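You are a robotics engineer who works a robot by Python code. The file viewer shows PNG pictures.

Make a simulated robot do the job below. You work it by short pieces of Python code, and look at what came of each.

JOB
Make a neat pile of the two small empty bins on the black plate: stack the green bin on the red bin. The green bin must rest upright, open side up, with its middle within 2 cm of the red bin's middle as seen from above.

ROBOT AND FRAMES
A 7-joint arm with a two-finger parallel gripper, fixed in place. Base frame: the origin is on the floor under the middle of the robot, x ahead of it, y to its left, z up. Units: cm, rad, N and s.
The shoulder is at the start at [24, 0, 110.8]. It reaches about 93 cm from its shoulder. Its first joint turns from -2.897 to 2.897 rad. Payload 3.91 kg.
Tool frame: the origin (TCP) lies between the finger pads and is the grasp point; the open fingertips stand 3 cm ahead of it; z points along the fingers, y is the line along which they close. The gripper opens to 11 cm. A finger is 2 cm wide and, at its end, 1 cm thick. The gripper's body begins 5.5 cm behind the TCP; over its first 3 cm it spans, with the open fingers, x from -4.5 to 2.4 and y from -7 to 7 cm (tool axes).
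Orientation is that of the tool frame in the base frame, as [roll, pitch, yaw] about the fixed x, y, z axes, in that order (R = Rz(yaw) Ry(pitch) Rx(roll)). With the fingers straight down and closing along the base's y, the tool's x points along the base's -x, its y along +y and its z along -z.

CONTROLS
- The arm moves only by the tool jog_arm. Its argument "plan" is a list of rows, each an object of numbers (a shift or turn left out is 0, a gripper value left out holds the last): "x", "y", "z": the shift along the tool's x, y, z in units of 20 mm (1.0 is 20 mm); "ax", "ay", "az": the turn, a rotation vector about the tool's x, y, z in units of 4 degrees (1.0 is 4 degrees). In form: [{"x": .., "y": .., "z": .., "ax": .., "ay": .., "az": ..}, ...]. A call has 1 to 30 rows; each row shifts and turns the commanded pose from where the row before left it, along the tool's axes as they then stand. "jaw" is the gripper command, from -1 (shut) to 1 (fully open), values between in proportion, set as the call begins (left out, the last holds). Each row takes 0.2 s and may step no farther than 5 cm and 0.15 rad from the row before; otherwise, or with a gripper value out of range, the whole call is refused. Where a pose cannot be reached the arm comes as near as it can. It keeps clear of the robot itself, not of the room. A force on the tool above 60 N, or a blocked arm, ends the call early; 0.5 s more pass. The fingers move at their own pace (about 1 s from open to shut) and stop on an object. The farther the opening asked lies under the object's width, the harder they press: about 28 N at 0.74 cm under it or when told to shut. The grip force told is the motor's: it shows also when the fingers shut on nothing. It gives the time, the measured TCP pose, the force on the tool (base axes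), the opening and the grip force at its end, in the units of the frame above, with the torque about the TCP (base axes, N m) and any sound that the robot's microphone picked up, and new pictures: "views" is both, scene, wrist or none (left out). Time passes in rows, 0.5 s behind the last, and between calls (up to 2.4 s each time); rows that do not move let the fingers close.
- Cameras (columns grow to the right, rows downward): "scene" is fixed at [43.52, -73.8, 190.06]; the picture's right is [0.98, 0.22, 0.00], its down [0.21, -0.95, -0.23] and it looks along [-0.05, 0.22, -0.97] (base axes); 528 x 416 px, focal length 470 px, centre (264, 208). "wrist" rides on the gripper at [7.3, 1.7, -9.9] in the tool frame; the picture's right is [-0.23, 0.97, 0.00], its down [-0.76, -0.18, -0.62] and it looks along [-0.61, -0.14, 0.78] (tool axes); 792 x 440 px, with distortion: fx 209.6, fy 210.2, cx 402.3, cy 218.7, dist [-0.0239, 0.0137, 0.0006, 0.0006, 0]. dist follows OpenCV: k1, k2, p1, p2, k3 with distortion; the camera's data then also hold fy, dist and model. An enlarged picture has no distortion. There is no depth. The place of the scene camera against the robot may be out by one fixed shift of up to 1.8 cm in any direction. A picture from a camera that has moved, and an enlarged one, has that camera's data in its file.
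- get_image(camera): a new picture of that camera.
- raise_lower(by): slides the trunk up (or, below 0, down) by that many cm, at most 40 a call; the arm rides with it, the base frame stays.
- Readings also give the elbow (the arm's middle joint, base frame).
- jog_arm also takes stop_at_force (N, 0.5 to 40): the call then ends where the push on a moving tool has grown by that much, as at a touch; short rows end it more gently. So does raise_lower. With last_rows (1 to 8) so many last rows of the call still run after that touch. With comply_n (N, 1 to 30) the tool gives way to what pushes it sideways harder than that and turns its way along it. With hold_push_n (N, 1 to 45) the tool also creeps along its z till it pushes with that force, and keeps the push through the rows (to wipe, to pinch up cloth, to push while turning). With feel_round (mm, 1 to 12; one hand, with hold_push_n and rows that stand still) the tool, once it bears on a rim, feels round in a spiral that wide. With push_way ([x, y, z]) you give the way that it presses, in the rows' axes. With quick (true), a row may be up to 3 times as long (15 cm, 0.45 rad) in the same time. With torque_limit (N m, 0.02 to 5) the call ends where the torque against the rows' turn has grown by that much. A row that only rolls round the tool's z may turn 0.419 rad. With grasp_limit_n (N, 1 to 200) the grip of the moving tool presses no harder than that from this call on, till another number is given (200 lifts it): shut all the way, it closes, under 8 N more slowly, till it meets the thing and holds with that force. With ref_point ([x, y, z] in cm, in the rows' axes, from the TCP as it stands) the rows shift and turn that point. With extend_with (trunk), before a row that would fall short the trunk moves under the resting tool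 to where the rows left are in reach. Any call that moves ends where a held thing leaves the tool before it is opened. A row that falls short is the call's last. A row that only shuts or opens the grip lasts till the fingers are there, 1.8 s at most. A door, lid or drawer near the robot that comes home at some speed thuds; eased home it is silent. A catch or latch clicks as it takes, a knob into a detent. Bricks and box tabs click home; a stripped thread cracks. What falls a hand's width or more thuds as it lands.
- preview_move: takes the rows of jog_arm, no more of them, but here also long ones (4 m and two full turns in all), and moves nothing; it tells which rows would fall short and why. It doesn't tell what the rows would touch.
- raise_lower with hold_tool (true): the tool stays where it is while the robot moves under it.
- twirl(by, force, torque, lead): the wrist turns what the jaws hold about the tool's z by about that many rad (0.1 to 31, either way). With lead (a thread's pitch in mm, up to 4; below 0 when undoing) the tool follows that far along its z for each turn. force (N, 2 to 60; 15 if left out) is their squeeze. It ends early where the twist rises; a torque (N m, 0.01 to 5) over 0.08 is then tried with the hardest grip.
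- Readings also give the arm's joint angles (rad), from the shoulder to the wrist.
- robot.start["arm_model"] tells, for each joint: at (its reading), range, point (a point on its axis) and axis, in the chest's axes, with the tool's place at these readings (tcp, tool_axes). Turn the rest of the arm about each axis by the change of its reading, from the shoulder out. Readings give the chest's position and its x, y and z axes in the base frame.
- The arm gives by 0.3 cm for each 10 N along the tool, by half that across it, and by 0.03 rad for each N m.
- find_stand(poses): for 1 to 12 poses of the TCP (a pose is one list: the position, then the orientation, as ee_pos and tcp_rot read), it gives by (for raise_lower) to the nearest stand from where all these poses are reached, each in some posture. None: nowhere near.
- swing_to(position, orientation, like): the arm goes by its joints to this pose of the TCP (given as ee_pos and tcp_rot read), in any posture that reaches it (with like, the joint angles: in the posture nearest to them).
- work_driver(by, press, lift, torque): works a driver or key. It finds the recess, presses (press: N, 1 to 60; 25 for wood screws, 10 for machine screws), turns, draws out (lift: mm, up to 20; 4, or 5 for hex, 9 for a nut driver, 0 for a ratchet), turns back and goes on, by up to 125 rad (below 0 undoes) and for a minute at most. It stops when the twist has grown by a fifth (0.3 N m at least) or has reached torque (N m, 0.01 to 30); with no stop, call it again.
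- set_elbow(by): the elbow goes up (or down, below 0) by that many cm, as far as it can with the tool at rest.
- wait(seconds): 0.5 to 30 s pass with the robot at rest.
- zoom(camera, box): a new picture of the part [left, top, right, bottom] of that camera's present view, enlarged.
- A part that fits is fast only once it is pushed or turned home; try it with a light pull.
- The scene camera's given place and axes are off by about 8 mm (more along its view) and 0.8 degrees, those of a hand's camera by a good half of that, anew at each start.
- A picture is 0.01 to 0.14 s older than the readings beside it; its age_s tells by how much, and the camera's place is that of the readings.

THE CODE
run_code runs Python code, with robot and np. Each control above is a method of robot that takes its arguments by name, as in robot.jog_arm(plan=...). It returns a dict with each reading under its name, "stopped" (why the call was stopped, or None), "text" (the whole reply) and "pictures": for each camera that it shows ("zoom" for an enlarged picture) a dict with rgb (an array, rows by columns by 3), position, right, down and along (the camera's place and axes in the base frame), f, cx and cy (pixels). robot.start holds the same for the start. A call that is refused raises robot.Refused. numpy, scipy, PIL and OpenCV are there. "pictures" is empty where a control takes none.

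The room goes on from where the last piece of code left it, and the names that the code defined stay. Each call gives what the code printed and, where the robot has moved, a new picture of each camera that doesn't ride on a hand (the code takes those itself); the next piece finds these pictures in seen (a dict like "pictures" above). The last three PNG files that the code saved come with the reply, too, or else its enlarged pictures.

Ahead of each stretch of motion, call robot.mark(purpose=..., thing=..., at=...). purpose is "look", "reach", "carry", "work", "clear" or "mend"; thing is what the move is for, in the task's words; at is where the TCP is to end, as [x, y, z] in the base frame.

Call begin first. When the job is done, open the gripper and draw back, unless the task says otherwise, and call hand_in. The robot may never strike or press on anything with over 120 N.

Request:
begin()

```text
The code runs in /workdir/runs/start0.
time_s: 0.0
ee_pos: [3.2, -33.18, 116.43]
tcp_rot: [-3.141, -0.001, -3.14]
wrist_force: [0.3, 0.5, 1.2]
torque: [0.01, 0.0, 0.03]
finger_gap: 10.98
finger_force: 0.0
joint angles: [0.953, 2.159, 1.215, 1.918, -2.244, -1.655, -3.011]
elbow: [38.11, -25.81, 131.79]
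trunk travel left (down, up): [-62.3, 5.9]
chest position: [13.95, 0.07, 110.75]
chest axes: [[1.0, 0.0004, 0.0], [-0.0004, 1.0, 0.0], [0.0, 0.0, 1.0]]
at 0 s; pictures: scene
```

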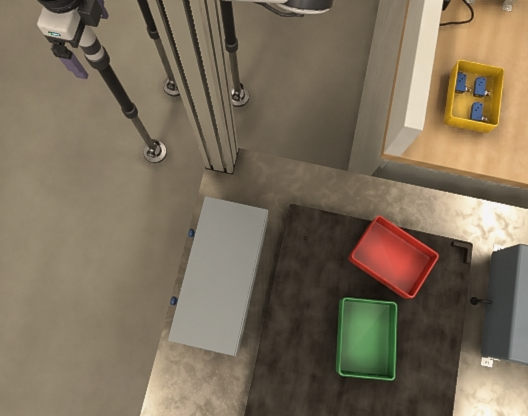

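```python
from PIL import Image
print({k:v for k,v in robot.start.items() if k not in('pictures',)})
s=robot.start['pictures']['scene']
print({k:v for k,v in s.items() if k!='rgb'})
w=robot.get_image(camera='wrist')
print(w['text'])
print({k:v for k,v in w['pictures']['wrist'].items() if k!='rgb'})
Image.fromarray(w['pictures']['wrist']['rgb']).save('w0.png')
z=robot.zoom(camera='scene',box=[300,200,480,400])
print({k:v for k,v in z['pictures']['zoom'].items() if k!='rgb'}, z['pictures']['zoom']['rgb'].shape)
Image.fromarray(z['pictures']['zoom']['rgb']).save('z0.png')
Image.fromarray(s['rgb']).resize((1056,832),Image.LANCZOS).save('s0.png')
```

```text
{'stopped': None, 'text': 'time_s: 0.0\nee_pos: [3.2, -33.18, 116.43]\ntcp_rot: [-3.141, -0.001, -3.14]\nwrist_force: [0.3, 0.5, 1.2]\ntorque: [0.01, 0.0, 0.03]\nfinger_gap: 10.98\nfinger_force: 0.0\njoint angles: [0.953, 2.159, 1.215, 1.918, -2.244, -1.655, -3.011]\nelbow: [38.11, -25.81, 131.79]\ntrunk travel left (down, up): [-62.3, 5.9]\nchest position: [13.95, 0.07, 110.75]\nchest axes: [[1.0, 0.0004, 0.0], [-0.0004, 1.0, 0.0], [0.0, 0.0, 1.0]]', 'time_s': 0.0, 'ee_pos': [3.2, -33.18, 116.43], 'tcp_rot': [-3.141, -0.001, -3.14], 'wrist_force': [0.3, 0.5, 1.2], 'torque': [0.01, 0.0, 0.03], 'finger_gap': 10.98, 'finger_force': 0.0, 'joint angles': [0.953, 2.159, 1.215, 1.918, -2.244, -1.655, -3.011], 'elbow': [38.11, -25.81, 131.79], 'trunk travel left (down, up)': [-62.3, 5.9], 'chest position': [13.95, 0.07, 110.75], 'chest axes': [[1.0, 0.0004, 0.0], [-0.0004, 1.0, 0.0], [0.0, 0.0, 1.0]], 'arm_model': {'at': [0.95365, 2.15967, 1.21475, 1.91829, -2.24432, -1.65405, -3.00999], 'range': [[-2.86234, 2.86234], [-1.15192, 2.16421], [-2.56563, 2.56563], [0.03491, 2.56563], [-2.86234, 2.86234], [-2.00713, 2.00713], [-3.00197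, 3.00197]], 'point': [[10.0, 0.0, 10.0], [10.0, 0.0, 0.0], [15.2, -7.32, 6.0], [24.23, -25.77, 21.02], [13.39, -29.99, 24.17], [-10.79, -33.18, 26.21], [-10.79, -33.18, 19.21]], 'axis': [[0.0, 0.0, -1.0], [-0.8156, -0.5787, 0.0], [0.4812, -0.6782, 0.5555], [0.017, -0.6263, -0.7794], [-0.9879, -0.1306, 0.0834], [-0.131, 0.9914, 0.0007], [-0.0004, 0.0007, -1.0]], 'slides': [False, False, False, False, False, False, False], 'tcp': [-10.8, -33.17, 5.71], 'tool_axes': [[-1.0, 0.0003, 0.0004], [0.0003, 1.0, 0.0007], [-0.0004, 0.0007, -1.0]]}}
{'position': array([ 43.52, -73.8 , 190.06]), 'right': array([0.9759, 0.2183, 0.    ]), 'down': array([ 0.2125, -0.9497, -0.2299]), 'along': array([-0.0502,  0.2244, -0.9732]), 'f': 470.4, 'cx': 264.0, 'cy': 208.0, 'age_s': 0.049}
taken
{'position': array([ -4.23, -31.42, 126.48]), 'right': array([ 2.286e-01,  9.736e-01, -2.000e-04]), 'down': array([ 0.7619, -0.1787,  0.6225]), 'along': array([ 0.6061, -0.1425, -0.7825]), 'f': 209.6, 'cx': 402.3, 'cy': 218.7, 'fy': 210.2, 'dist': array([-0.0239,  0.0137,  0.0006,  0.0006,  0.    ]), 'model': 'radial', 'age_s': 0.045}
{'position': array([ 43.52, -73.8 , 190.06]), 'right': array([0.9759, 0.2183, 0.    ]), 'down': array([ 0.2125, -0.9497, -0.2299]), 'along': array([-0.0502,  0.2244, -0.9732]), 'f': 978.5, 'cx': 1.9, 'cy': 16.6, 'age_s': 0.049} (416, 528, 3)
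at 0 s; pictures: w0.png, z0.png, s0.png
```

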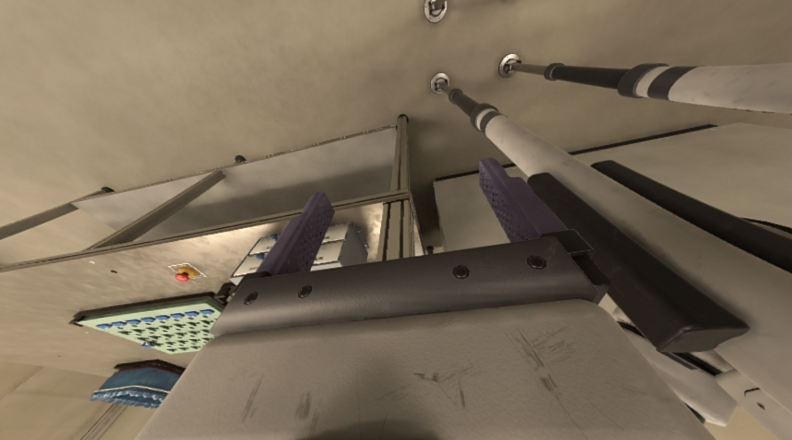

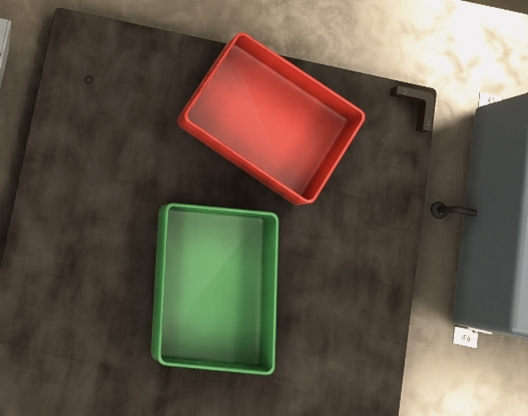

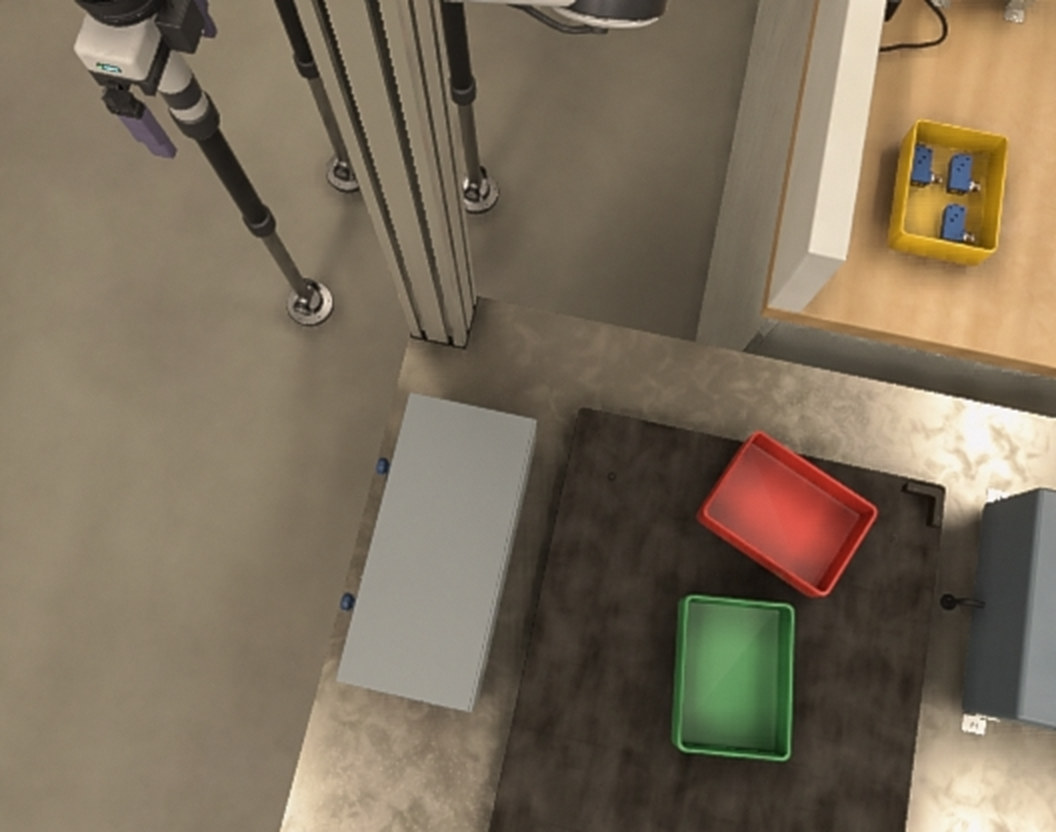

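```python
def Z(cam,box,name):
    z=robot.zoom(camera=cam,box=box)['pictures']['zoom']
    im=Image.fromarray(z['rgb']); im=im.resize((im.width*2,im.height*2),Image.LANCZOS); im.save(name)
    print(name,{k:v for k,v in z.items() if k!='rgb'}, z['rgb'].shape)
    return z
zg=Z('scene',[310,290,424,385],'zg.png')
zr=Z('scene',[338,210,452,305],'zr.png')
zw=Z('wrist',[200,100,480,320],'zw.png')
```

```text
zg.png {'position': array([ 43.52, -73.8 , 190.06]), 'right': array([0.9759, 0.2183, 0.    ]), 'down': array([ 0.2125, -0.9497, -0.2299]), 'along': array([-0.0502,  0.2244, -0.9732]), 'f': 2059.9, 'cx': -187.0, 'cy': -359.1, 'age_s': 0.049} (416, 528, 3)
zr.png {'position': array([ 43.52, -73.8 , 190.06]), 'right': array([0.9759, 0.2183, 0.    ]), 'down': array([ 0.2125, -0.9497, -0.2299]), 'along': array([-0.0502,  0.2244, -0.9732]), 'f': 2059.9, 'cx': -309.6, 'cy': -8.8, 'age_s': 0.049} (416, 528, 3)
zw.png {'position': array([ -4.23, -31.42, 126.48]), 'right': array([ 2.286e-01,  9.736e-01, -2.000e-04]), 'down': array([ 0.7619, -0.1787,  0.6225]), 'along': array([ 0.6061, -0.1425, -0.7825]), 'f': 416.9, 'cx': 521.7, 'cy': 238.1, 'age_s': 0.045} (441, 792, 3)
at 0 s; pictures: zg.png, zr.png, zw.png
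```

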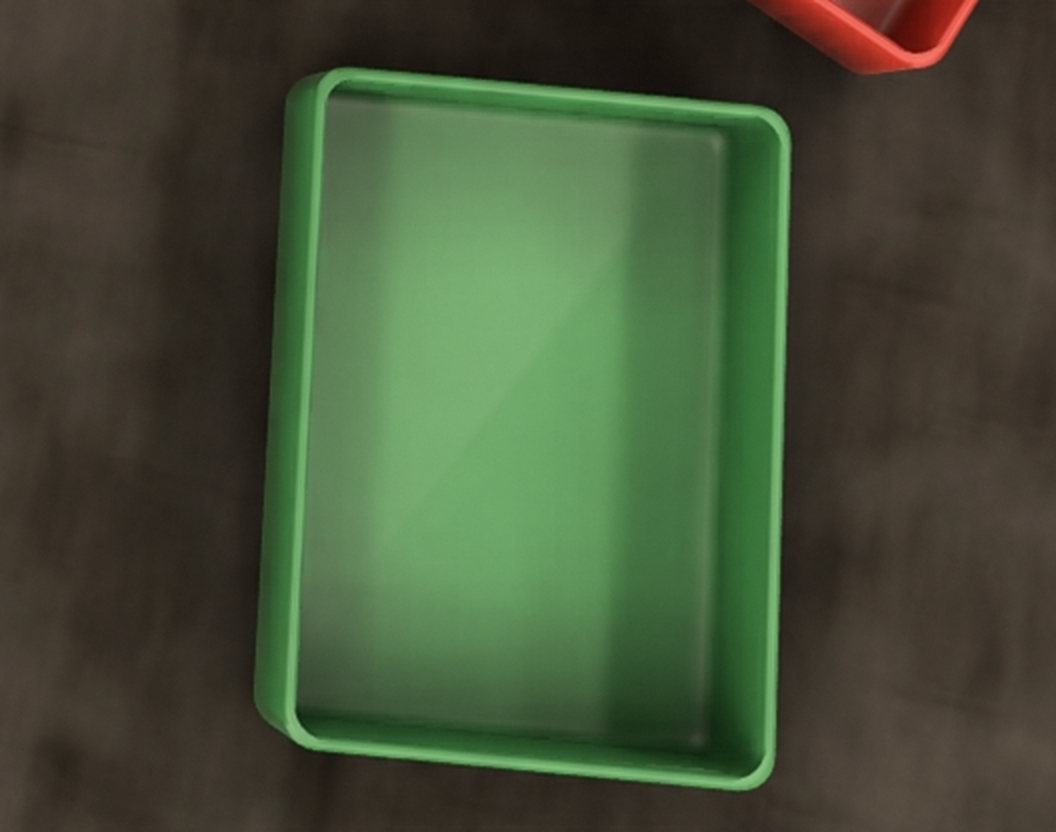

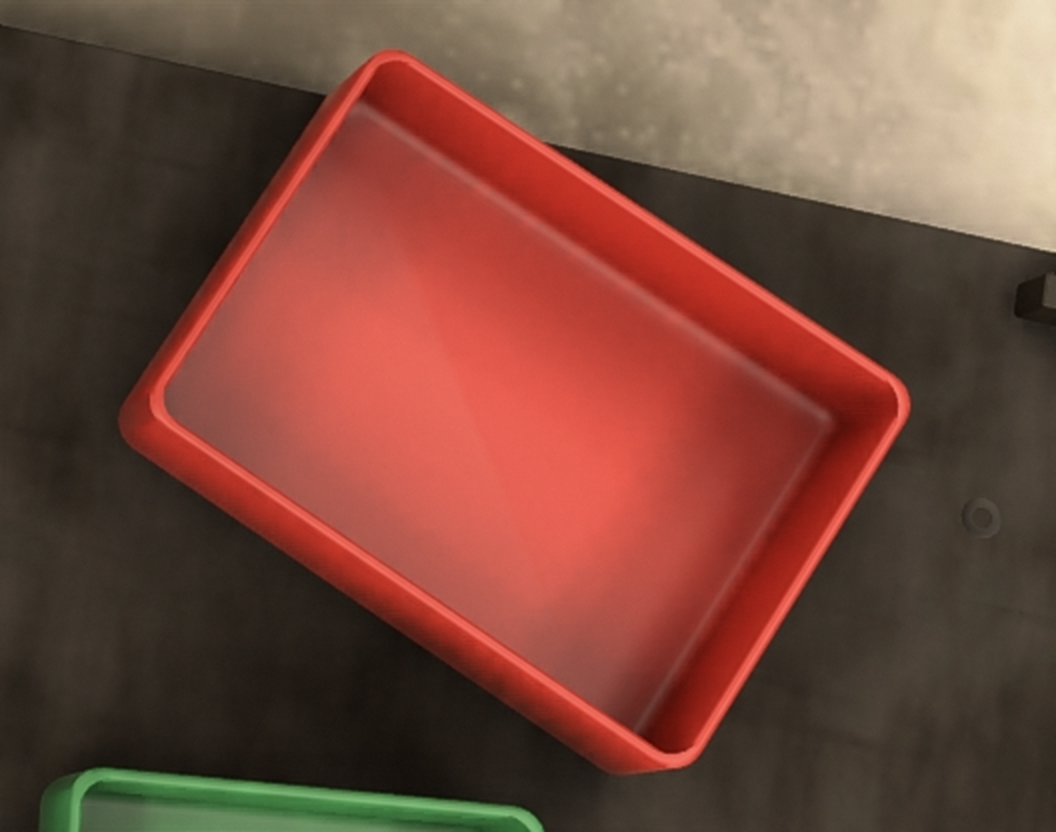

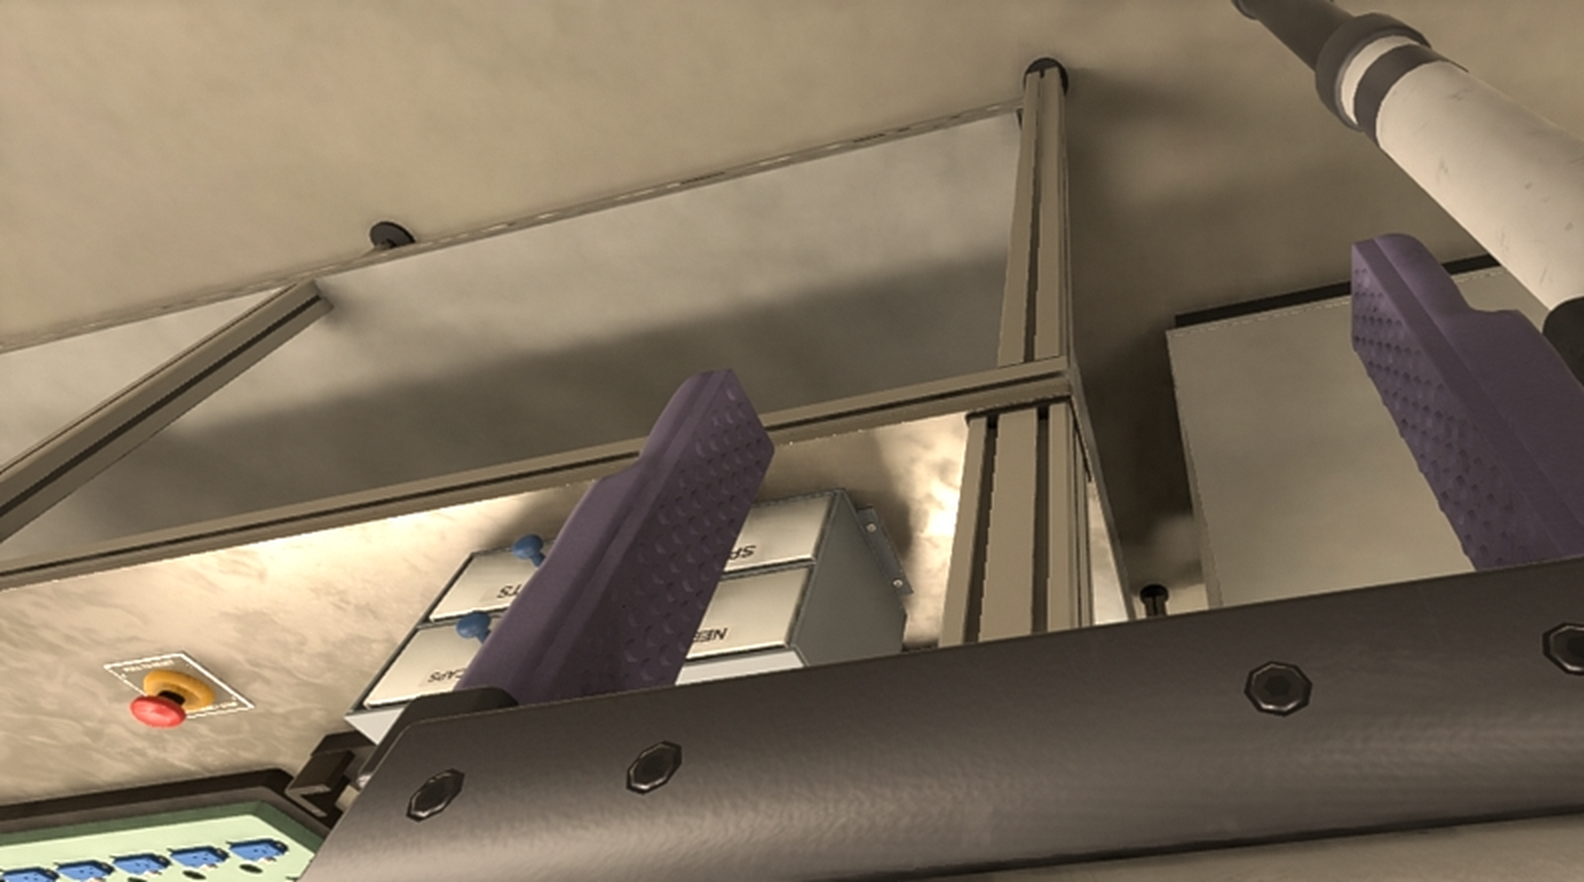

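```python
import cv2
from scipy.spatial.transform import Rotation as Ro
def ray(c,u,v):
    if 'dist' in c and c.get('dist') is not None:
        K=np.array([[c['f'],0,c['cx']],[0,c['fy'],c['cy']],[0,0,1]])
        x,y=cv2.undistortPoints(np.array([[[u,v]]],float),K,np.array(c['dist']))[0,0]
    else:
        x=(u-c['cx'])/c['f']; y=(v-c['cy'])/c['f']
    d=np.array(c['along'])+x*np.array(c['right'])+y*np.array(c['down'])
    return np.array(c['position'],float),d/np.linalg.norm(d)
def atz(c,u,v,z):
    p,d=ray(c,u,v); return p+d*(z-p[2])/d[2]
def tri(*rs):
    A=np.zeros((3,3));b=np.zeros(3)
    for p,d in rs:
        M=np.eye(3)-np.outer(d,d);A+=M;b+=M@p
    X=np.linalg.solve(A,b)
    return X,[round(float(np.linalg.norm(np.cross(X-p,d))),2) for p,d in rs]
def proj(c,X):
    X=np.atleast_2d(X)-c['position']
    x=X@c['right']/(X@c['along']);y=X@c['down']/(X@c['along'])
    if 'dist' in c:
        k1,k2,p1,p2,k3=c['dist'];r=x*x+y*y;g=1+k1*r+k2*r*r+k3*r**3
        x,y=x*g+2*p1*x*y+p2*(r+2*x*x),y*g+p1*(r+2*y*y)+2*p2*x*y
    return np.c_[x*c['f']+c['cx'],y*c.get('fy',c['f'])+c['cy']]
np.set_printoptions(precision=2,suppress=True)
for n,a,b in [('post',(411,337),(968,413)),('cab1',(410,394),(800,650)),('cab2',(338,682),(346,716)),('knob',(346,602),(472,627))]:
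    print(n,tri(ray(s,a[0]/2,a[1]/2),ray(zw,b[0]/2,b[1]/2)))
w0=w['pictures']['wrist']
print('foot',tri(ray(s,155,151),ray(w0,440,83)))
for z in (72,75,78):
    print(z)
    for n,a in [('post1',(411,337)),('post2',(467,348)),('post3',(478,297)),('plate1',(582,408)),('plate2',(944,485))]:
        print(n,atz(s,a[0]/2,a[1]/2,z))
zp=Z('scene',[100,0,350,200],'zp.png')
zq=Z('scene',[0,0,130,100],'zq.png')
```

```text
post (array([ 22.61, -42.76,  84.  ]), [0.28, 0.28])
cab1 (array([ 26.73, -52.46,  97.29]), [0.39, 0.39])
cab2 (array([ 26.93, -81.54,  96.66]), [0.31, 0.31])
knob (array([ 25.03, -74.07,  92.82]), [0.4, 0.4])
foot (array([  2.56, -27.69,  56.46]), [5.47, 5.47])
72
post1 [ 20.08 -39.52  72.  ]
post2 [ 27.62 -39.38  72.  ]
post3 [ 27.4  -32.17  72.  ]
plate1 [ 44.01 -44.02  72.  ]
plate2 [ 90.85 -43.84  72.  ]
75
post1 [ 20.67 -40.39  75.  ]
post2 [ 28.02 -40.25  75.  ]
post3 [ 27.81 -33.23  75.  ]
plate1 [ 43.99 -44.78  75.  ]
plate2 [ 89.65 -44.6   75.  ]
78
post1 [ 21.27 -41.26  78.  ]
post2 [ 28.43 -41.13  78.  ]
post3 [ 28.22 -34.28  78.  ]
plate1 [ 43.98 -45.53  78.  ]
plate2 [ 88.44 -45.36  78.  ]
zp.png {'position': array([ 43.52, -73.8 , 190.06]), 'right': array([0.98, 0.22, 0.  ]), 'down': array([ 0.21, -0.95, -0.23]), 'along': array([-0.05,  0.22, -0.97]), 'f': 978.5, 'cx': 345.1, 'cy': 432.6, 'age_s': 0.049} (416, 528, 3)
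zq.png {'position': array([ 43.52, -73.8 , 190.06]), 'right': array([0.98, 0.22, 0.  ]), 'down': array([ 0.21, -0.95, -0.23]), 'along': array([-0.05,  0.22, -0.97]), 'f': 1910.6, 'cx': 1072.2, 'cy': 844.8, 'age_s': 0.049} (416, 528, 3)
at 0 s; pictures: zp.png, zq.png
```

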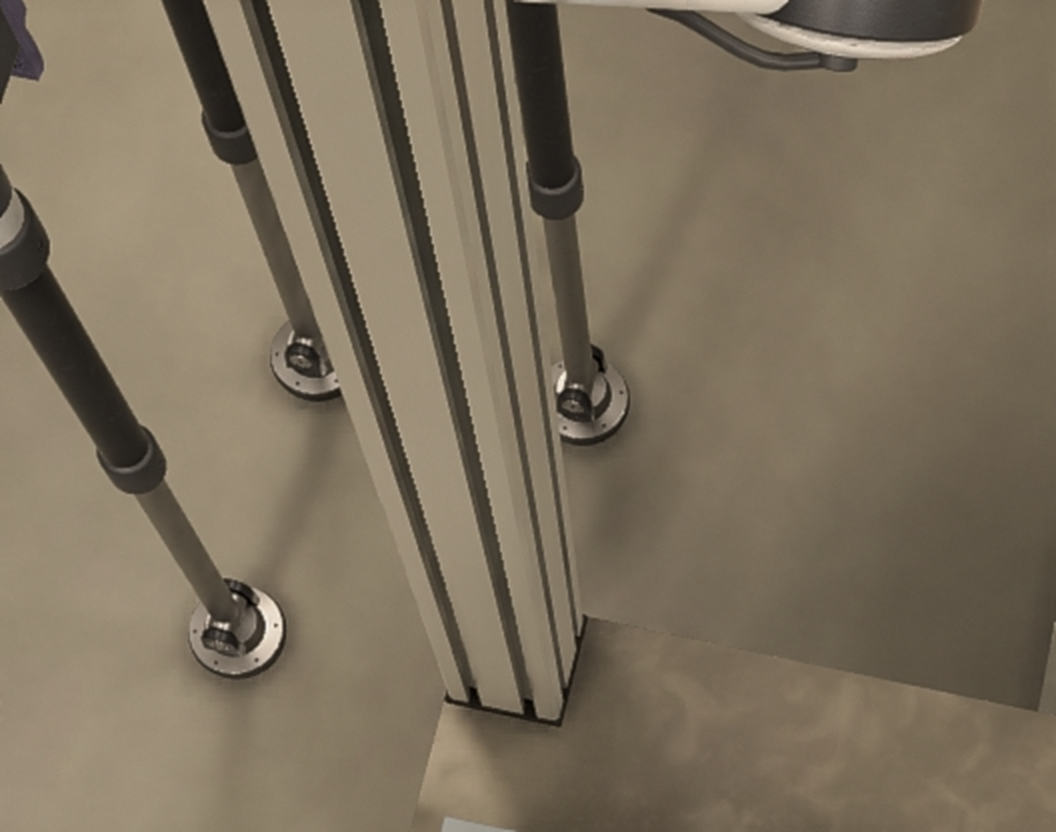

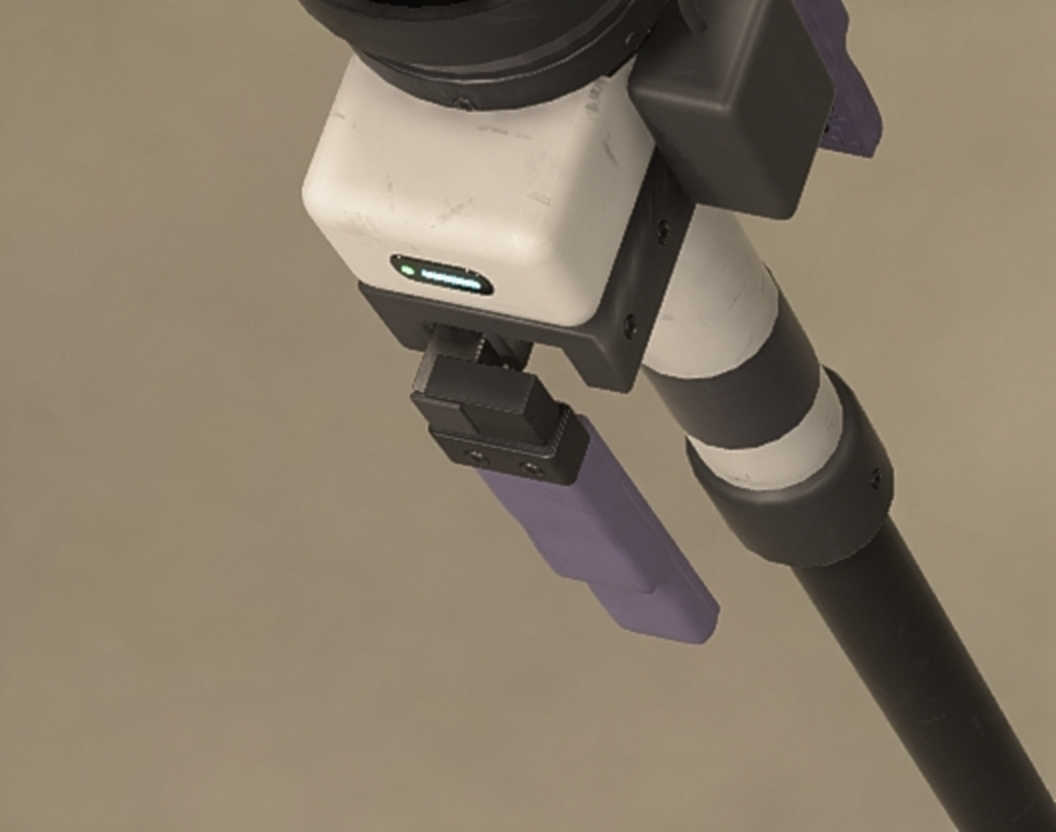

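```python
def line(p,q): 
    d=(q-p)[:2];d=d/np.linalg.norm(d);return p[:2],d
def inter(a,b):
    t=np.linalg.solve(np.c_[a[1],-b[1]],b[0]-a[0]);return a[0]+t[0]*a[1]
G=[((350,67),(760,105)),((792,140),(775,760)),((740,791),(320,751)),((286,710),(316,100))]
R=[((410,55),(895,376)),((905,425),(700,752)),((655,760),(162,424)),((153,385),(370,62))]
for z in (90,92,94):
  for n,c,E in (('g',zg,G),('r',zr,R)):
    L=[line(atz(c,a[0]/2,a[1]/2,z),atz(c,b[0]/2,b[1]/2,z)) for a,b in E]
    C=np.array([inter(L[i-1],L[i]) for i in range(4)])
    print(z,n,C.round(1).tolist(),C.mean(0),[round(float(np.linalg.norm(C[i]-C[i-1])),2) for i in range(4)],[round(float(np.degrees(np.arctan2(l[1][1],l[1][0]))),1) for l in L])
for z in (85,86):
    print('g bottom left',atz(zg,286/2,110/2,z),atz(zg,255/2,690/2,z),'inner right',atz(zg,722/2,135/2,z),atz(zg,706/2,745/2,z))
    print('r bottom',atz(zr,130/2,445/2,z),atz(zr,600/2,768/2,z),'inner',atz(zr,362/2,100/2,z),atz(zr,833/2,415/2,z))
for n,a in [('post1',(446,700)),('post2',(562,725)),('post3',(587,617))]:
    print(n,atz(zp,a[0]/2,a[1]/2,84))
zb=Z('scene',[400,200,528,416],'zb.png')
zc=Z('scene',[330,0,528,200],'zc.png')
zd=Z('wrist',[440,60,792,440],'zd.png')
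```

```text
90 g [[58.7, -65.9], [69.9, -64.4], [71.9, -79.8], [60.7, -81.3]] [ 65.3  -72.83] [15.54, 11.33, 15.53, 11.26] [7.4, -82.7, -172.6, 97.5]
90 r [[63.1, -46.7], [77.3, -52.6], [73.0, -63.0], [58.7, -57.1]] [ 68.01 -54.85] [11.29, 15.44, 11.29, 15.45] [-22.6, -112.8, 157.5, 67.2]
92 g [[58.4, -66.0], [69.4, -64.6], [71.3, -79.7], [60.4, -81.1]] [ 64.86 -72.85] [15.23, 11.1, 15.22, 11.03] [7.4, -82.7, -172.6, 97.5]
92 r [[62.7, -47.2], [76.7, -53.0], [72.4, -63.2], [58.4, -57.4]] [ 67.52 -55.22] [11.07, 15.13, 11.06, 15.14] [-22.6, -112.8, 157.5, 67.2]
94 g [[58.1, -66.2], [68.9, -64.8], [70.7, -79.6], [60.0, -81.0]] [ 64.42 -72.87] [14.92, 10.88, 14.91, 10.81] [7.4, -82.7, -172.6, 97.5]
94 r [[62.3, -47.8], [76.0, -53.5], [71.8, -63.4], [58.1, -57.8]] [ 67.03 -55.6 ] [10.84, 14.82, 10.84, 14.83] [-22.6, -112.8, 157.5, 67.2]
g bottom left [ 58.86 -66.75  85.  ] [ 60.64 -80.48  85.  ] inner right [ 69.6  -64.97  85.  ] [ 71.52 -79.34  85.  ]
r bottom [ 59.41 -57.24  85.  ] [ 72.35 -62.65  85.  ] inner [ 63.71 -47.07  85.  ] [ 76.82 -52.56  85.  ]
g bottom left [ 58.72 -66.81  86.  ] [ 60.48 -80.42  86.  ] inner right [ 69.35 -65.05  86.  ] [ 71.25 -79.29  86.  ]
r bottom [ 59.26 -57.4   86.  ] [ 72.08 -62.76  86.  ] inner [ 63.52 -47.32  86.  ] [ 76.5  -52.76  86.  ]
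post1 [ 22.4  -42.96  84.  ]
post2 [ 29.18 -42.97  84.  ]
post3 [ 29.07 -36.35  84.  ]
zb.png {'position': array([ 43.52, -73.8 , 190.06]), 'right': array([0.98, 0.22, 0.  ]), 'down': array([ 0.21, -0.95, -0.23]), 'along': array([-0.05,  0.22, -0.97]), 'f': 906.0, 'cx': 19.6, 'cy': 15.4, 'age_s': 0.049} (416, 528, 3)
zc.png {'position': array([ 43.52, -73.8 , 190.06]), 'right': array([0.98, 0.22, 0.  ]), 'down': array([ 0.21, -0.95, -0.23]), 'along': array([-0.05,  0.22, -0.97]), 'f': 978.5, 'cx': -21.1, 'cy': 432.6, 'age_s': 0.049} (416, 528, 3)
zd.png {'position': array([ -4.23, -31.42, 126.48]), 'right': array([ 0.23,  0.97, -0.  ]), 'down': array([ 0.76, -0.18,  0.62]), 'along': array([ 0.61, -0.14, -0.78]), 'f': 241.7, 'cx': 261.0, 'cy': 184.3, 'age_s': 0.045} (441, 792, 3)
at 0 s; pictures: zb.png, zc.png, zd.png
```

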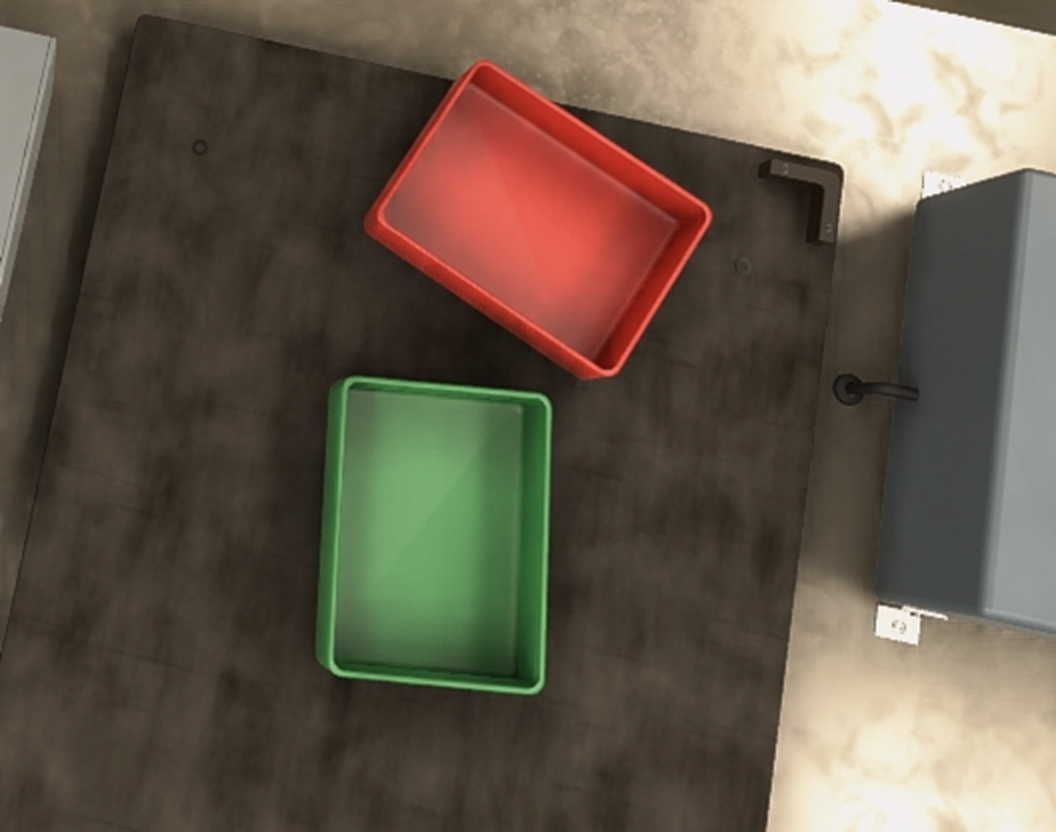

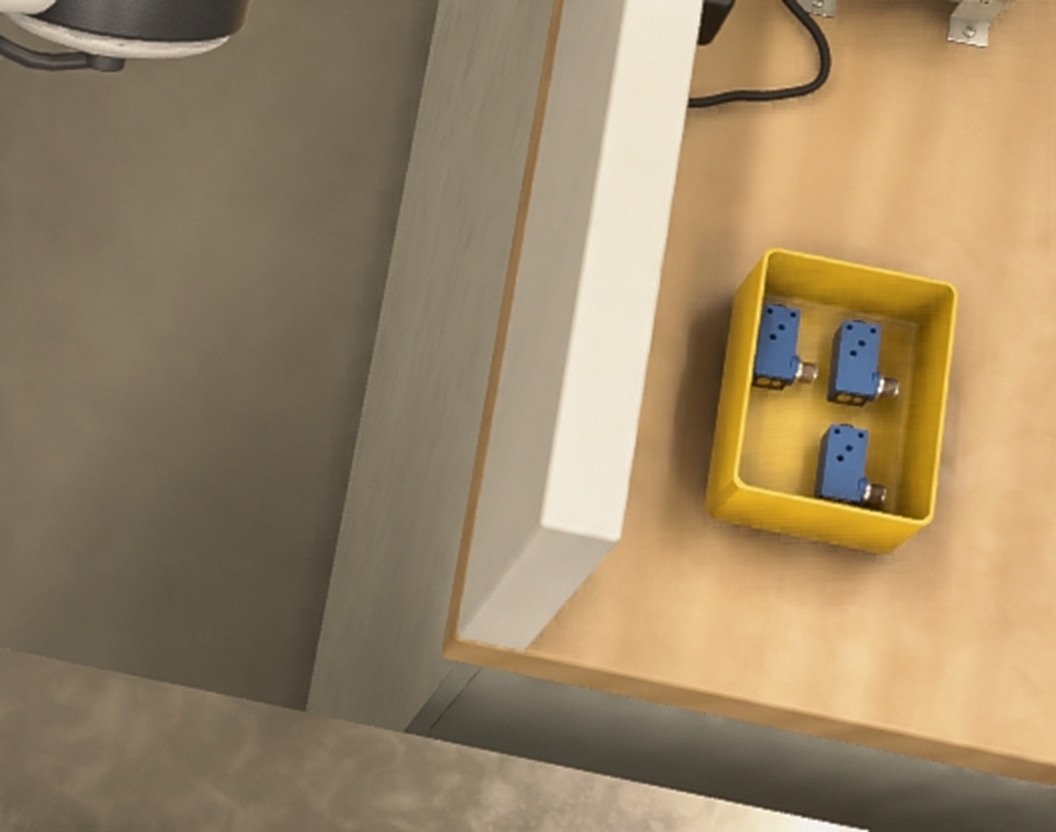

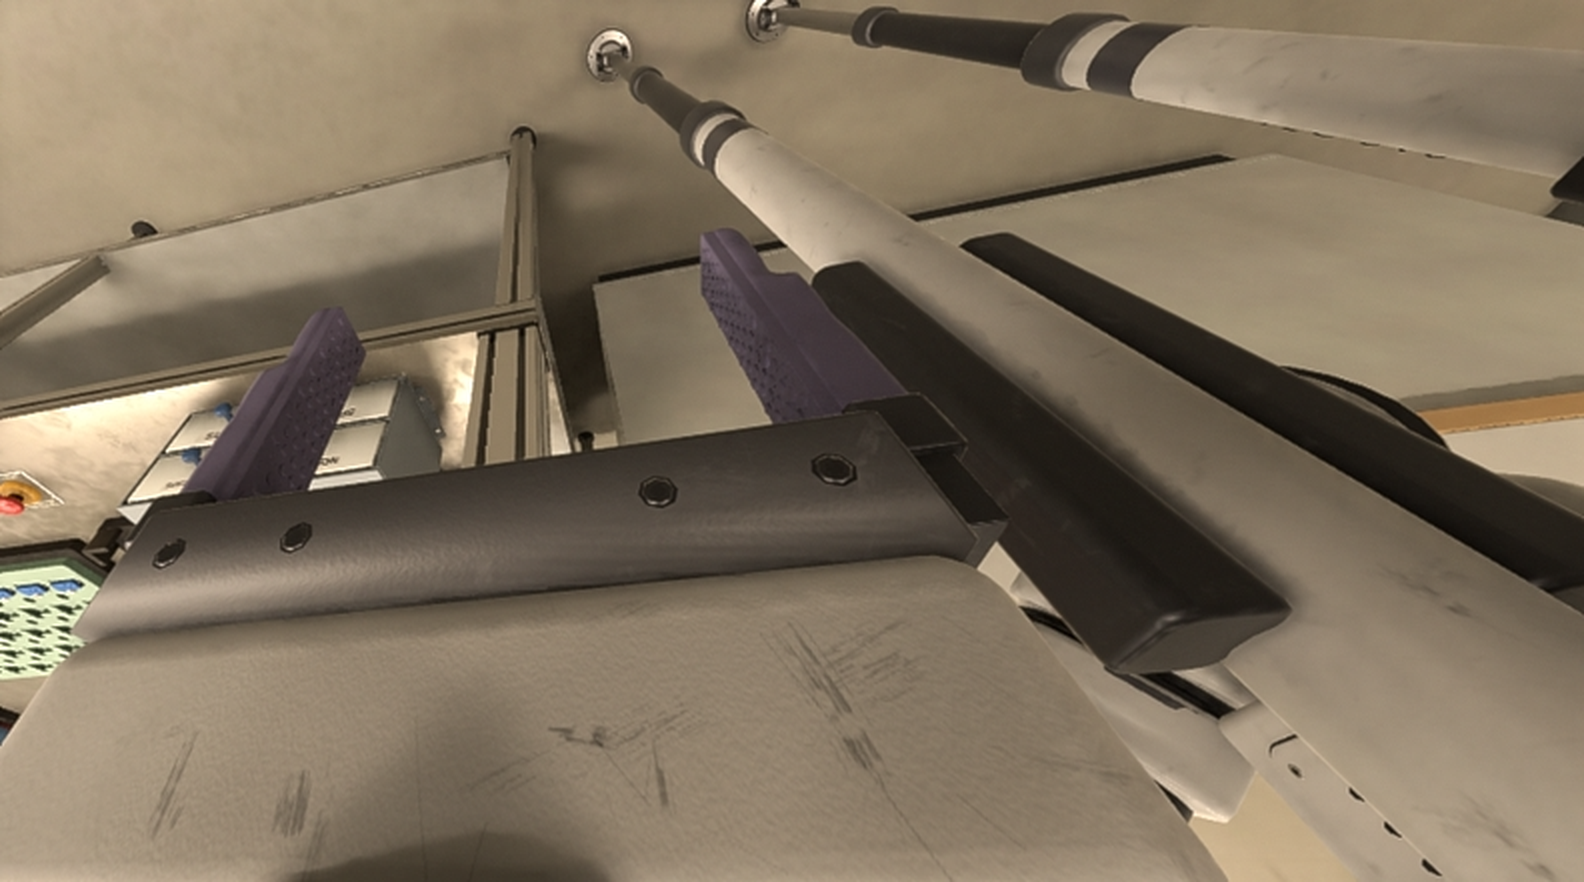

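```python
from scipy.optimize import least_squares
am=robot.start['arm_model']
q0=np.array(am['at']);PT=np.array(am['point']);AX=np.array(am['axis']);AX/=np.linalg.norm(AX,axis=1)[:,None];RG=np.array(am['range'])
chest=np.array(robot.start['chest position'])
def fk(q,ch=None):
    ch=chest if ch is None else ch
    Rm=np.eye(3);t=np.zeros(3);pts=[]
    for i in range(7):
        pts.append(Rm@PT[i]+t+ch)
        Ri=Ro.from_rotvec(AX[i]*(q[i]-q0[i])).as_matrix()
        t=t+Rm@(PT[i]-Ri@PT[i]);Rm=Rm@Ri
    return Rm@np.array(am['tcp'])+t+ch,Rm@np.array(am['tool_axes']).T,np.array(pts)
def toolR(head,tilt):
    h=np.radians(head);t=np.radians(tilt);u=np.array([np.cos(h),np.sin(h),0]);up=np.array([0,0,1.])
    z=u*np.sin(t)-up*np.cos(t);x=u*np.cos(t)+up*np.sin(t)
    return np.c_[x,np.cross(z,x),z]
def ik(p,Rm,qs,w=0.02):
    def f(q):
        a,b,_=fk(q)
        return np.r_[a-p,20*Ro.from_matrix(b@Rm.T).as_rotvec(),w*(q-qs)]
    r=least_squares(f,np.clip(qs,RG[:,0]+1e-3,RG[:,1]-1e-3),bounds=(RG[:,0],RG[:,1]))
    return r.x,np.linalg.norm(r.fun[:6])
pg=np.array([59.7,-72.1,90]);Rg=toolR(277.4,38)
pp=np.array([64.6,-59.3,95]);Rp=toolR(337.4,38)
for nm,p,Rm in(('grasp',pg,Rg),('place',pp,Rp)):
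  for q3 in (0,0.6,1.2):
    for wr in ([-2.3,-1,-2.9],[-2.3,-1,2.6],[0.5,1,0]):
        q,e=ik(p,Rm,np.array([0.9,1.7,q3,0.9]+wr))
        print(nm,q3,q,round(e,2),fk(q)[2][3])
# bench
for z in (80,85,90): print(z,atz(zc,458/2,637/2,z))
for z in (95,100,105): print(z,atz(zc,541/2,525/2,z))
def eul(Rm): return Ro.from_matrix(Rm).as_euler('xyz')
print(robot.find_stand(poses=[list(pg)+list(eul(Rg)),list(pp)+list(eul(Rp))])['text'])
print(robot.preview_move(plan=[{'x':-4,'y':5},{'x':-8,'y':1},{'x':-8,'y':-2}]))
```

```text
grasp 0 [ 0.78  1.19  0.73  0.82 -0.78 -1.17 -3.  ] 0.0 [ 46.7  -25.84  99.81]
grasp 0 [ 0.62  1.57  1.73  0.89 -1.57 -0.77  3.  ] 0.89 [ 51.2  -23.71 110.15]
grasp 0 [0.66 1.39 1.32 0.82 1.88 0.97 0.  ] 0.0 [ 50.06 -24.32 105.13]
grasp 0.6 [ 0.78  1.19  0.73  0.82 -0.78 -1.17 -3.  ] 0.0 [ 46.7  -25.84  99.81]
grasp 0.6 [ 0.62  1.57  1.73  0.89 -1.57 -0.77  3.  ] 0.89 [ 51.2  -23.71 110.15]
grasp 0.6 [ 0.64  1.54  1.66  0.82  1.55  0.82 -0.03] 0.0 [ 50.62 -24.32 109.22]
grasp 1.2 [ 0.78  1.19  0.73  0.82 -0.78 -1.17 -3.  ] 0.0 [ 46.7  -25.84  99.81]
grasp 1.2 [ 0.62  1.57  1.73  0.89 -1.57 -0.77  3.  ] 0.89 [ 51.2  -23.71 110.15]
grasp 1.2 [0.67 1.66 1.96 0.82 1.22 0.69 0.01] 0.0 [ 50.01 -24.94 112.73]
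place 0 [ 1.74  1.67 -1.69  1.38  1.57 -0.8  -3.  ] 1.86 [ 21.28 -35.87 113.86]
place 0 [ 0.44  1.47  1.43  1.29 -0.79 -1.51  1.83] 0.0 [ 54.85 -18.49 107.71]
place 0 [ 0.44  1.49  1.45  1.29  2.33  1.5  -1.32] 0.0 [ 54.92 -18.45 108.2 ]
place 0.6 [ 1.74  1.67 -1.69  1.38  1.57 -0.8  -3.  ] 1.86 [ 21.28 -35.87 113.86]
place 0.6 [ 0.44  1.67  1.69  1.29 -1.04 -1.35  1.71] 0.0 [ 54.88 -18.43 113.84]
place 0.6 [ 0.45  1.7   1.74  1.29  2.06  1.32 -1.45] 0.0 [ 54.69 -18.52 114.95]
place 1.2 [ 0.88  1.63  2.57  0.03 -2.69 -1.25 -3.  ] 16.47 [ 45.38 -29.06 109.95]
place 1.2 [ 0.49  1.86  1.97  1.29 -1.28 -1.17  1.63] 0.0 [ 53.13 -19.32 119.75]
place 1.2 [ 0.52  1.92  2.07  1.29  1.78  1.1  -1.53] 0.0 [ 52.14 -19.83 121.61]
80 [ 63.81 -28.34  80.  ]
85 [ 62.89 -30.4   85.  ]
90 [ 61.96 -32.47  90.  ]
95 [ 64.27 -27.5   95.  ]
100 [ 63.18 -29.93 100.  ]
105 [ 62.08 -32.37 105.  ]
by: None
{'stopped': None, 'text': 'would fall short: row 1, 2, 3 (row 1: joint 2, 7 at its end (1 is at the shoulder); short by 10.7 cm and 0.017 rad; another posture of the arm reaches the last pose; with extend_with the robot looks for a place from which the rows are in reach)', 'would fall short': 'row 1, 2, 3 (row 1: joint 2, 7 at its end (1 is at the shoulder); short by 10.7 cm and 0.017 rad; another posture of the arm reaches the last pose; with extend_with the robot looks for a place from which the rows are in reach)', 'pictures': {}}
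at 0 s; pictures: scene
```

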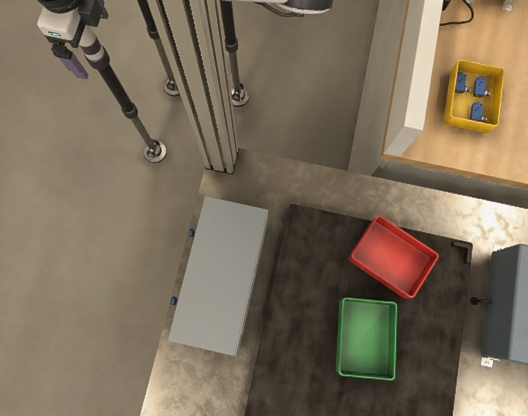

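```python
import time
def fs(*ps):
    return robot.find_stand(poses=[[float(v) for v in list(p)+list(eul(Rm))] for p,Rm in ps])['text']
t0=time.time()
print('start',fs((np.array(robot.start['ee_pos']),toolR(180,0))))
print('place',fs((pp,Rp)))
for tilt in (30,38,45,55):
    for d in (0,2,4):
        p=pg+d*np.array([-0.129,0.992,0]);Rm=toolR(277.4,tilt)
        print(tilt,d,round(np.linalg.norm((p-20.5*Rm[:,2])[:2]-[24,0]),1),fs((p,Rm)))
print(time.time()-t0)
```

```text
start by: 0.0
place by: 0.0
30 0 70.8 by: None
30 2 69.0 by: None
30 4 67.1 by: 0.0
38 0 68.6 by: None
38 2 66.8 by: 0.0
38 4 65.0 by: 0.0
45 0 66.9 by: 0.0
45 2 65.1 by: 0.0
45 4 63.2 by: 0.0
55 0 64.8 by: -10.0
55 2 63.0 by: -10.0
55 4 61.2 by: -10.0
1.5602118968963623
at 0 s; pictures: scene
```

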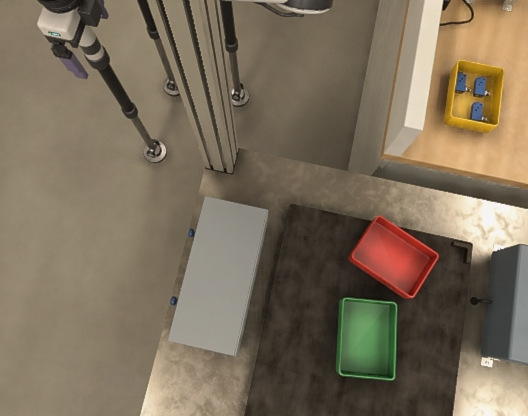

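```python
from scipy.interpolate import CubicSpline,PchipInterpolator
def rows_from(poses):
    rows=[]
    for (p0,R0),(p1,R1) in zip(poses[:-1],poses[1:]):
        d=R0.T@(p1-p0)/2;r=Ro.from_matrix(R0.T@R1).as_rotvec()/np.radians(4)
        rows.append(dict(zip(('x','y','z','ax','ay','az'),[float(v) for v in np.r_[d,r]])))
    return rows
def path(way,n,ease=False):
    way=np.array(way,float)
    sL=np.r_[0,np.cumsum(np.sqrt(np.sum(np.diff(way[:,:3],axis=0)**2,1)+np.sum((0.25*np.diff(way[:,3:],axis=0))**2,1)))]
    f=PchipInterpolator(sL,way);u=np.linspace(0,1,n+1)
    if ease: u=0.5*u+0.5*(0.5-0.5*np.cos(np.pi*u))
    return [(v[:3],toolR(v[3],v[4])) for v in f(u*sL[-1])]
def dpost(P):
    P=np.atleast_2d(P)
    dx=np.maximum(np.maximum(22.4-P[:,0],P[:,0]-29.2),0);dy=np.maximum(np.maximum(-43-P[:,1],P[:,1]+36.3),0)
    return np.hypot(dx,dy).min()
HP=np.array([[x,y,z] for x in(-4.5,2.4) for y in(-7,7) for z in(-5.5,-14)]+[[9.5,4,-10],[9.5,-1,-10],[-7,3,-12],[-7,-3,-12],[0,6.5,3],[0,-6.5,3]])
def clear(q):
    p,Rm,pts=fk(q)
    seg=lambda a,b:np.linspace(a,b,20)
    return dpost(np.r_[seg(pts[1],pts[3]),seg(pts[3],pts[5])]),dpost(p+HP@Rm.T)
def sim(poses,q,every=2):
    for i,(p,Rm) in enumerate(poses):
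        q,e=ik(p,Rm,q,0.1)
        if i%every==0 or i==len(poses)-1: print(i,p,q,round(e,2),fk(q)[2][3],np.array(clear(q)))
    return q
p0=np.array(robot.start['ee_pos'])
way=[[*p0,180,0],[12,-23,116.4,185,0],[26,-20.5,116.4,215,0],[40,-24,116.4,250,0],[48,-36,116.4,277,0]]
ps=path(way,24)
sim(ps,q0)
print(robot.preview_move(plan=rows_from(ps))['text'])
```

```text
0 [  3.2  -33.18 116.43] [ 0.95  2.16  1.22  1.92 -2.25 -1.65 -3.  ] 0.05 [ 38.22 -25.58 131.89] [ 7.15 12.19]
2 [  6.28 -28.12 116.41] [ 0.78  2.16  1.09  2.08 -2.34 -1.62 -3.  ] 1.24 [ 42.39 -22.44 132.24] [10.03  9.59]
4 [  9.75 -24.29 116.4 ] [ 0.58  2.16  0.96  2.21 -2.42 -1.58 -3.  ] 1.73 [ 46.43 -18.02 132.57] [13.11  8.11]
6 [ 13.62 -22.47 116.4 ] [ 0.38  2.16  0.85  2.3  -2.48 -1.58 -3.  ] 1.28 [ 49.45 -13.03 132.81] [14.9  7.3]
8 [ 18.1  -21.35 116.4 ] [ 0.13  2.16  0.77  2.35 -2.54 -1.57 -3.  ] 1.01 [ 51.79  -6.19 132.98] [15.16  8.47]
10 [ 22.83 -20.66 116.4 ] [-0.12  2.16  0.72  2.38 -2.57 -1.57 -3.  ] 0.76 [ 52.38   1.19 133.08] [15.78  8.38]
12 [ 27.39 -20.54 116.4 ] [-0.31  2.16  0.73  2.38 -2.56 -1.58 -3.  ] 0.44 [ 51.66   6.61 133.07] [15.93  8.89]
14 [ 32.03 -21.21 116.4 ] [-0.45  2.16  0.79  2.34 -2.52 -1.59 -3.  ] 0.5 [ 50.71  10.06 132.94] [15.7   7.52]
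16 [ 36.48 -22.49 116.4 ] [-0.52  2.16  0.89  2.27 -2.46 -1.58 -3.  ] 1.23 [ 50.14  11.86 132.74] [16.75  6.94]
18 [ 40.2  -24.11 116.4 ] [-0.54  2.16  0.98  2.19 -2.42 -1.57 -3.  ] 2.51 [ 50.15  12.26 132.5 ] [18.85  7.96]
20 [ 43.26 -26.83 116.4 ] [-0.48  2.16  1.1   2.08 -2.38 -1.56 -3.  ] 4.24 [ 51.05  10.71 132.21] [20.94 10.34]
22 [ 45.9  -30.97 116.4 ] [-0.35  2.16  1.24  1.91 -2.36 -1.57 -3.  ] 6.19 [ 52.55   6.83 131.83] [23.02 13.97]
24 [ 48.  -36.  116.4] [-0.15  2.16  1.39  1.69 -2.34 -1.6  -3.  ] 8.01 [ 53.63   1.   131.4 ] [25.48 15.5 ]
would fall short: row 1, 2, 3, 5, 7, 8, 9, 10, 11, 12, 14, 15, 16, 17, 18, 19, 20, 21, 22, 23, 24 (row 1: joint 2, 7 at its end (1 is at the shoulder); short by 2.1 cm and 0.017 rad; another posture of the arm reaches the last pose; with extend_with the robot looks for a place from which the rows are in reach)
at 0 s; pictures: scene
```

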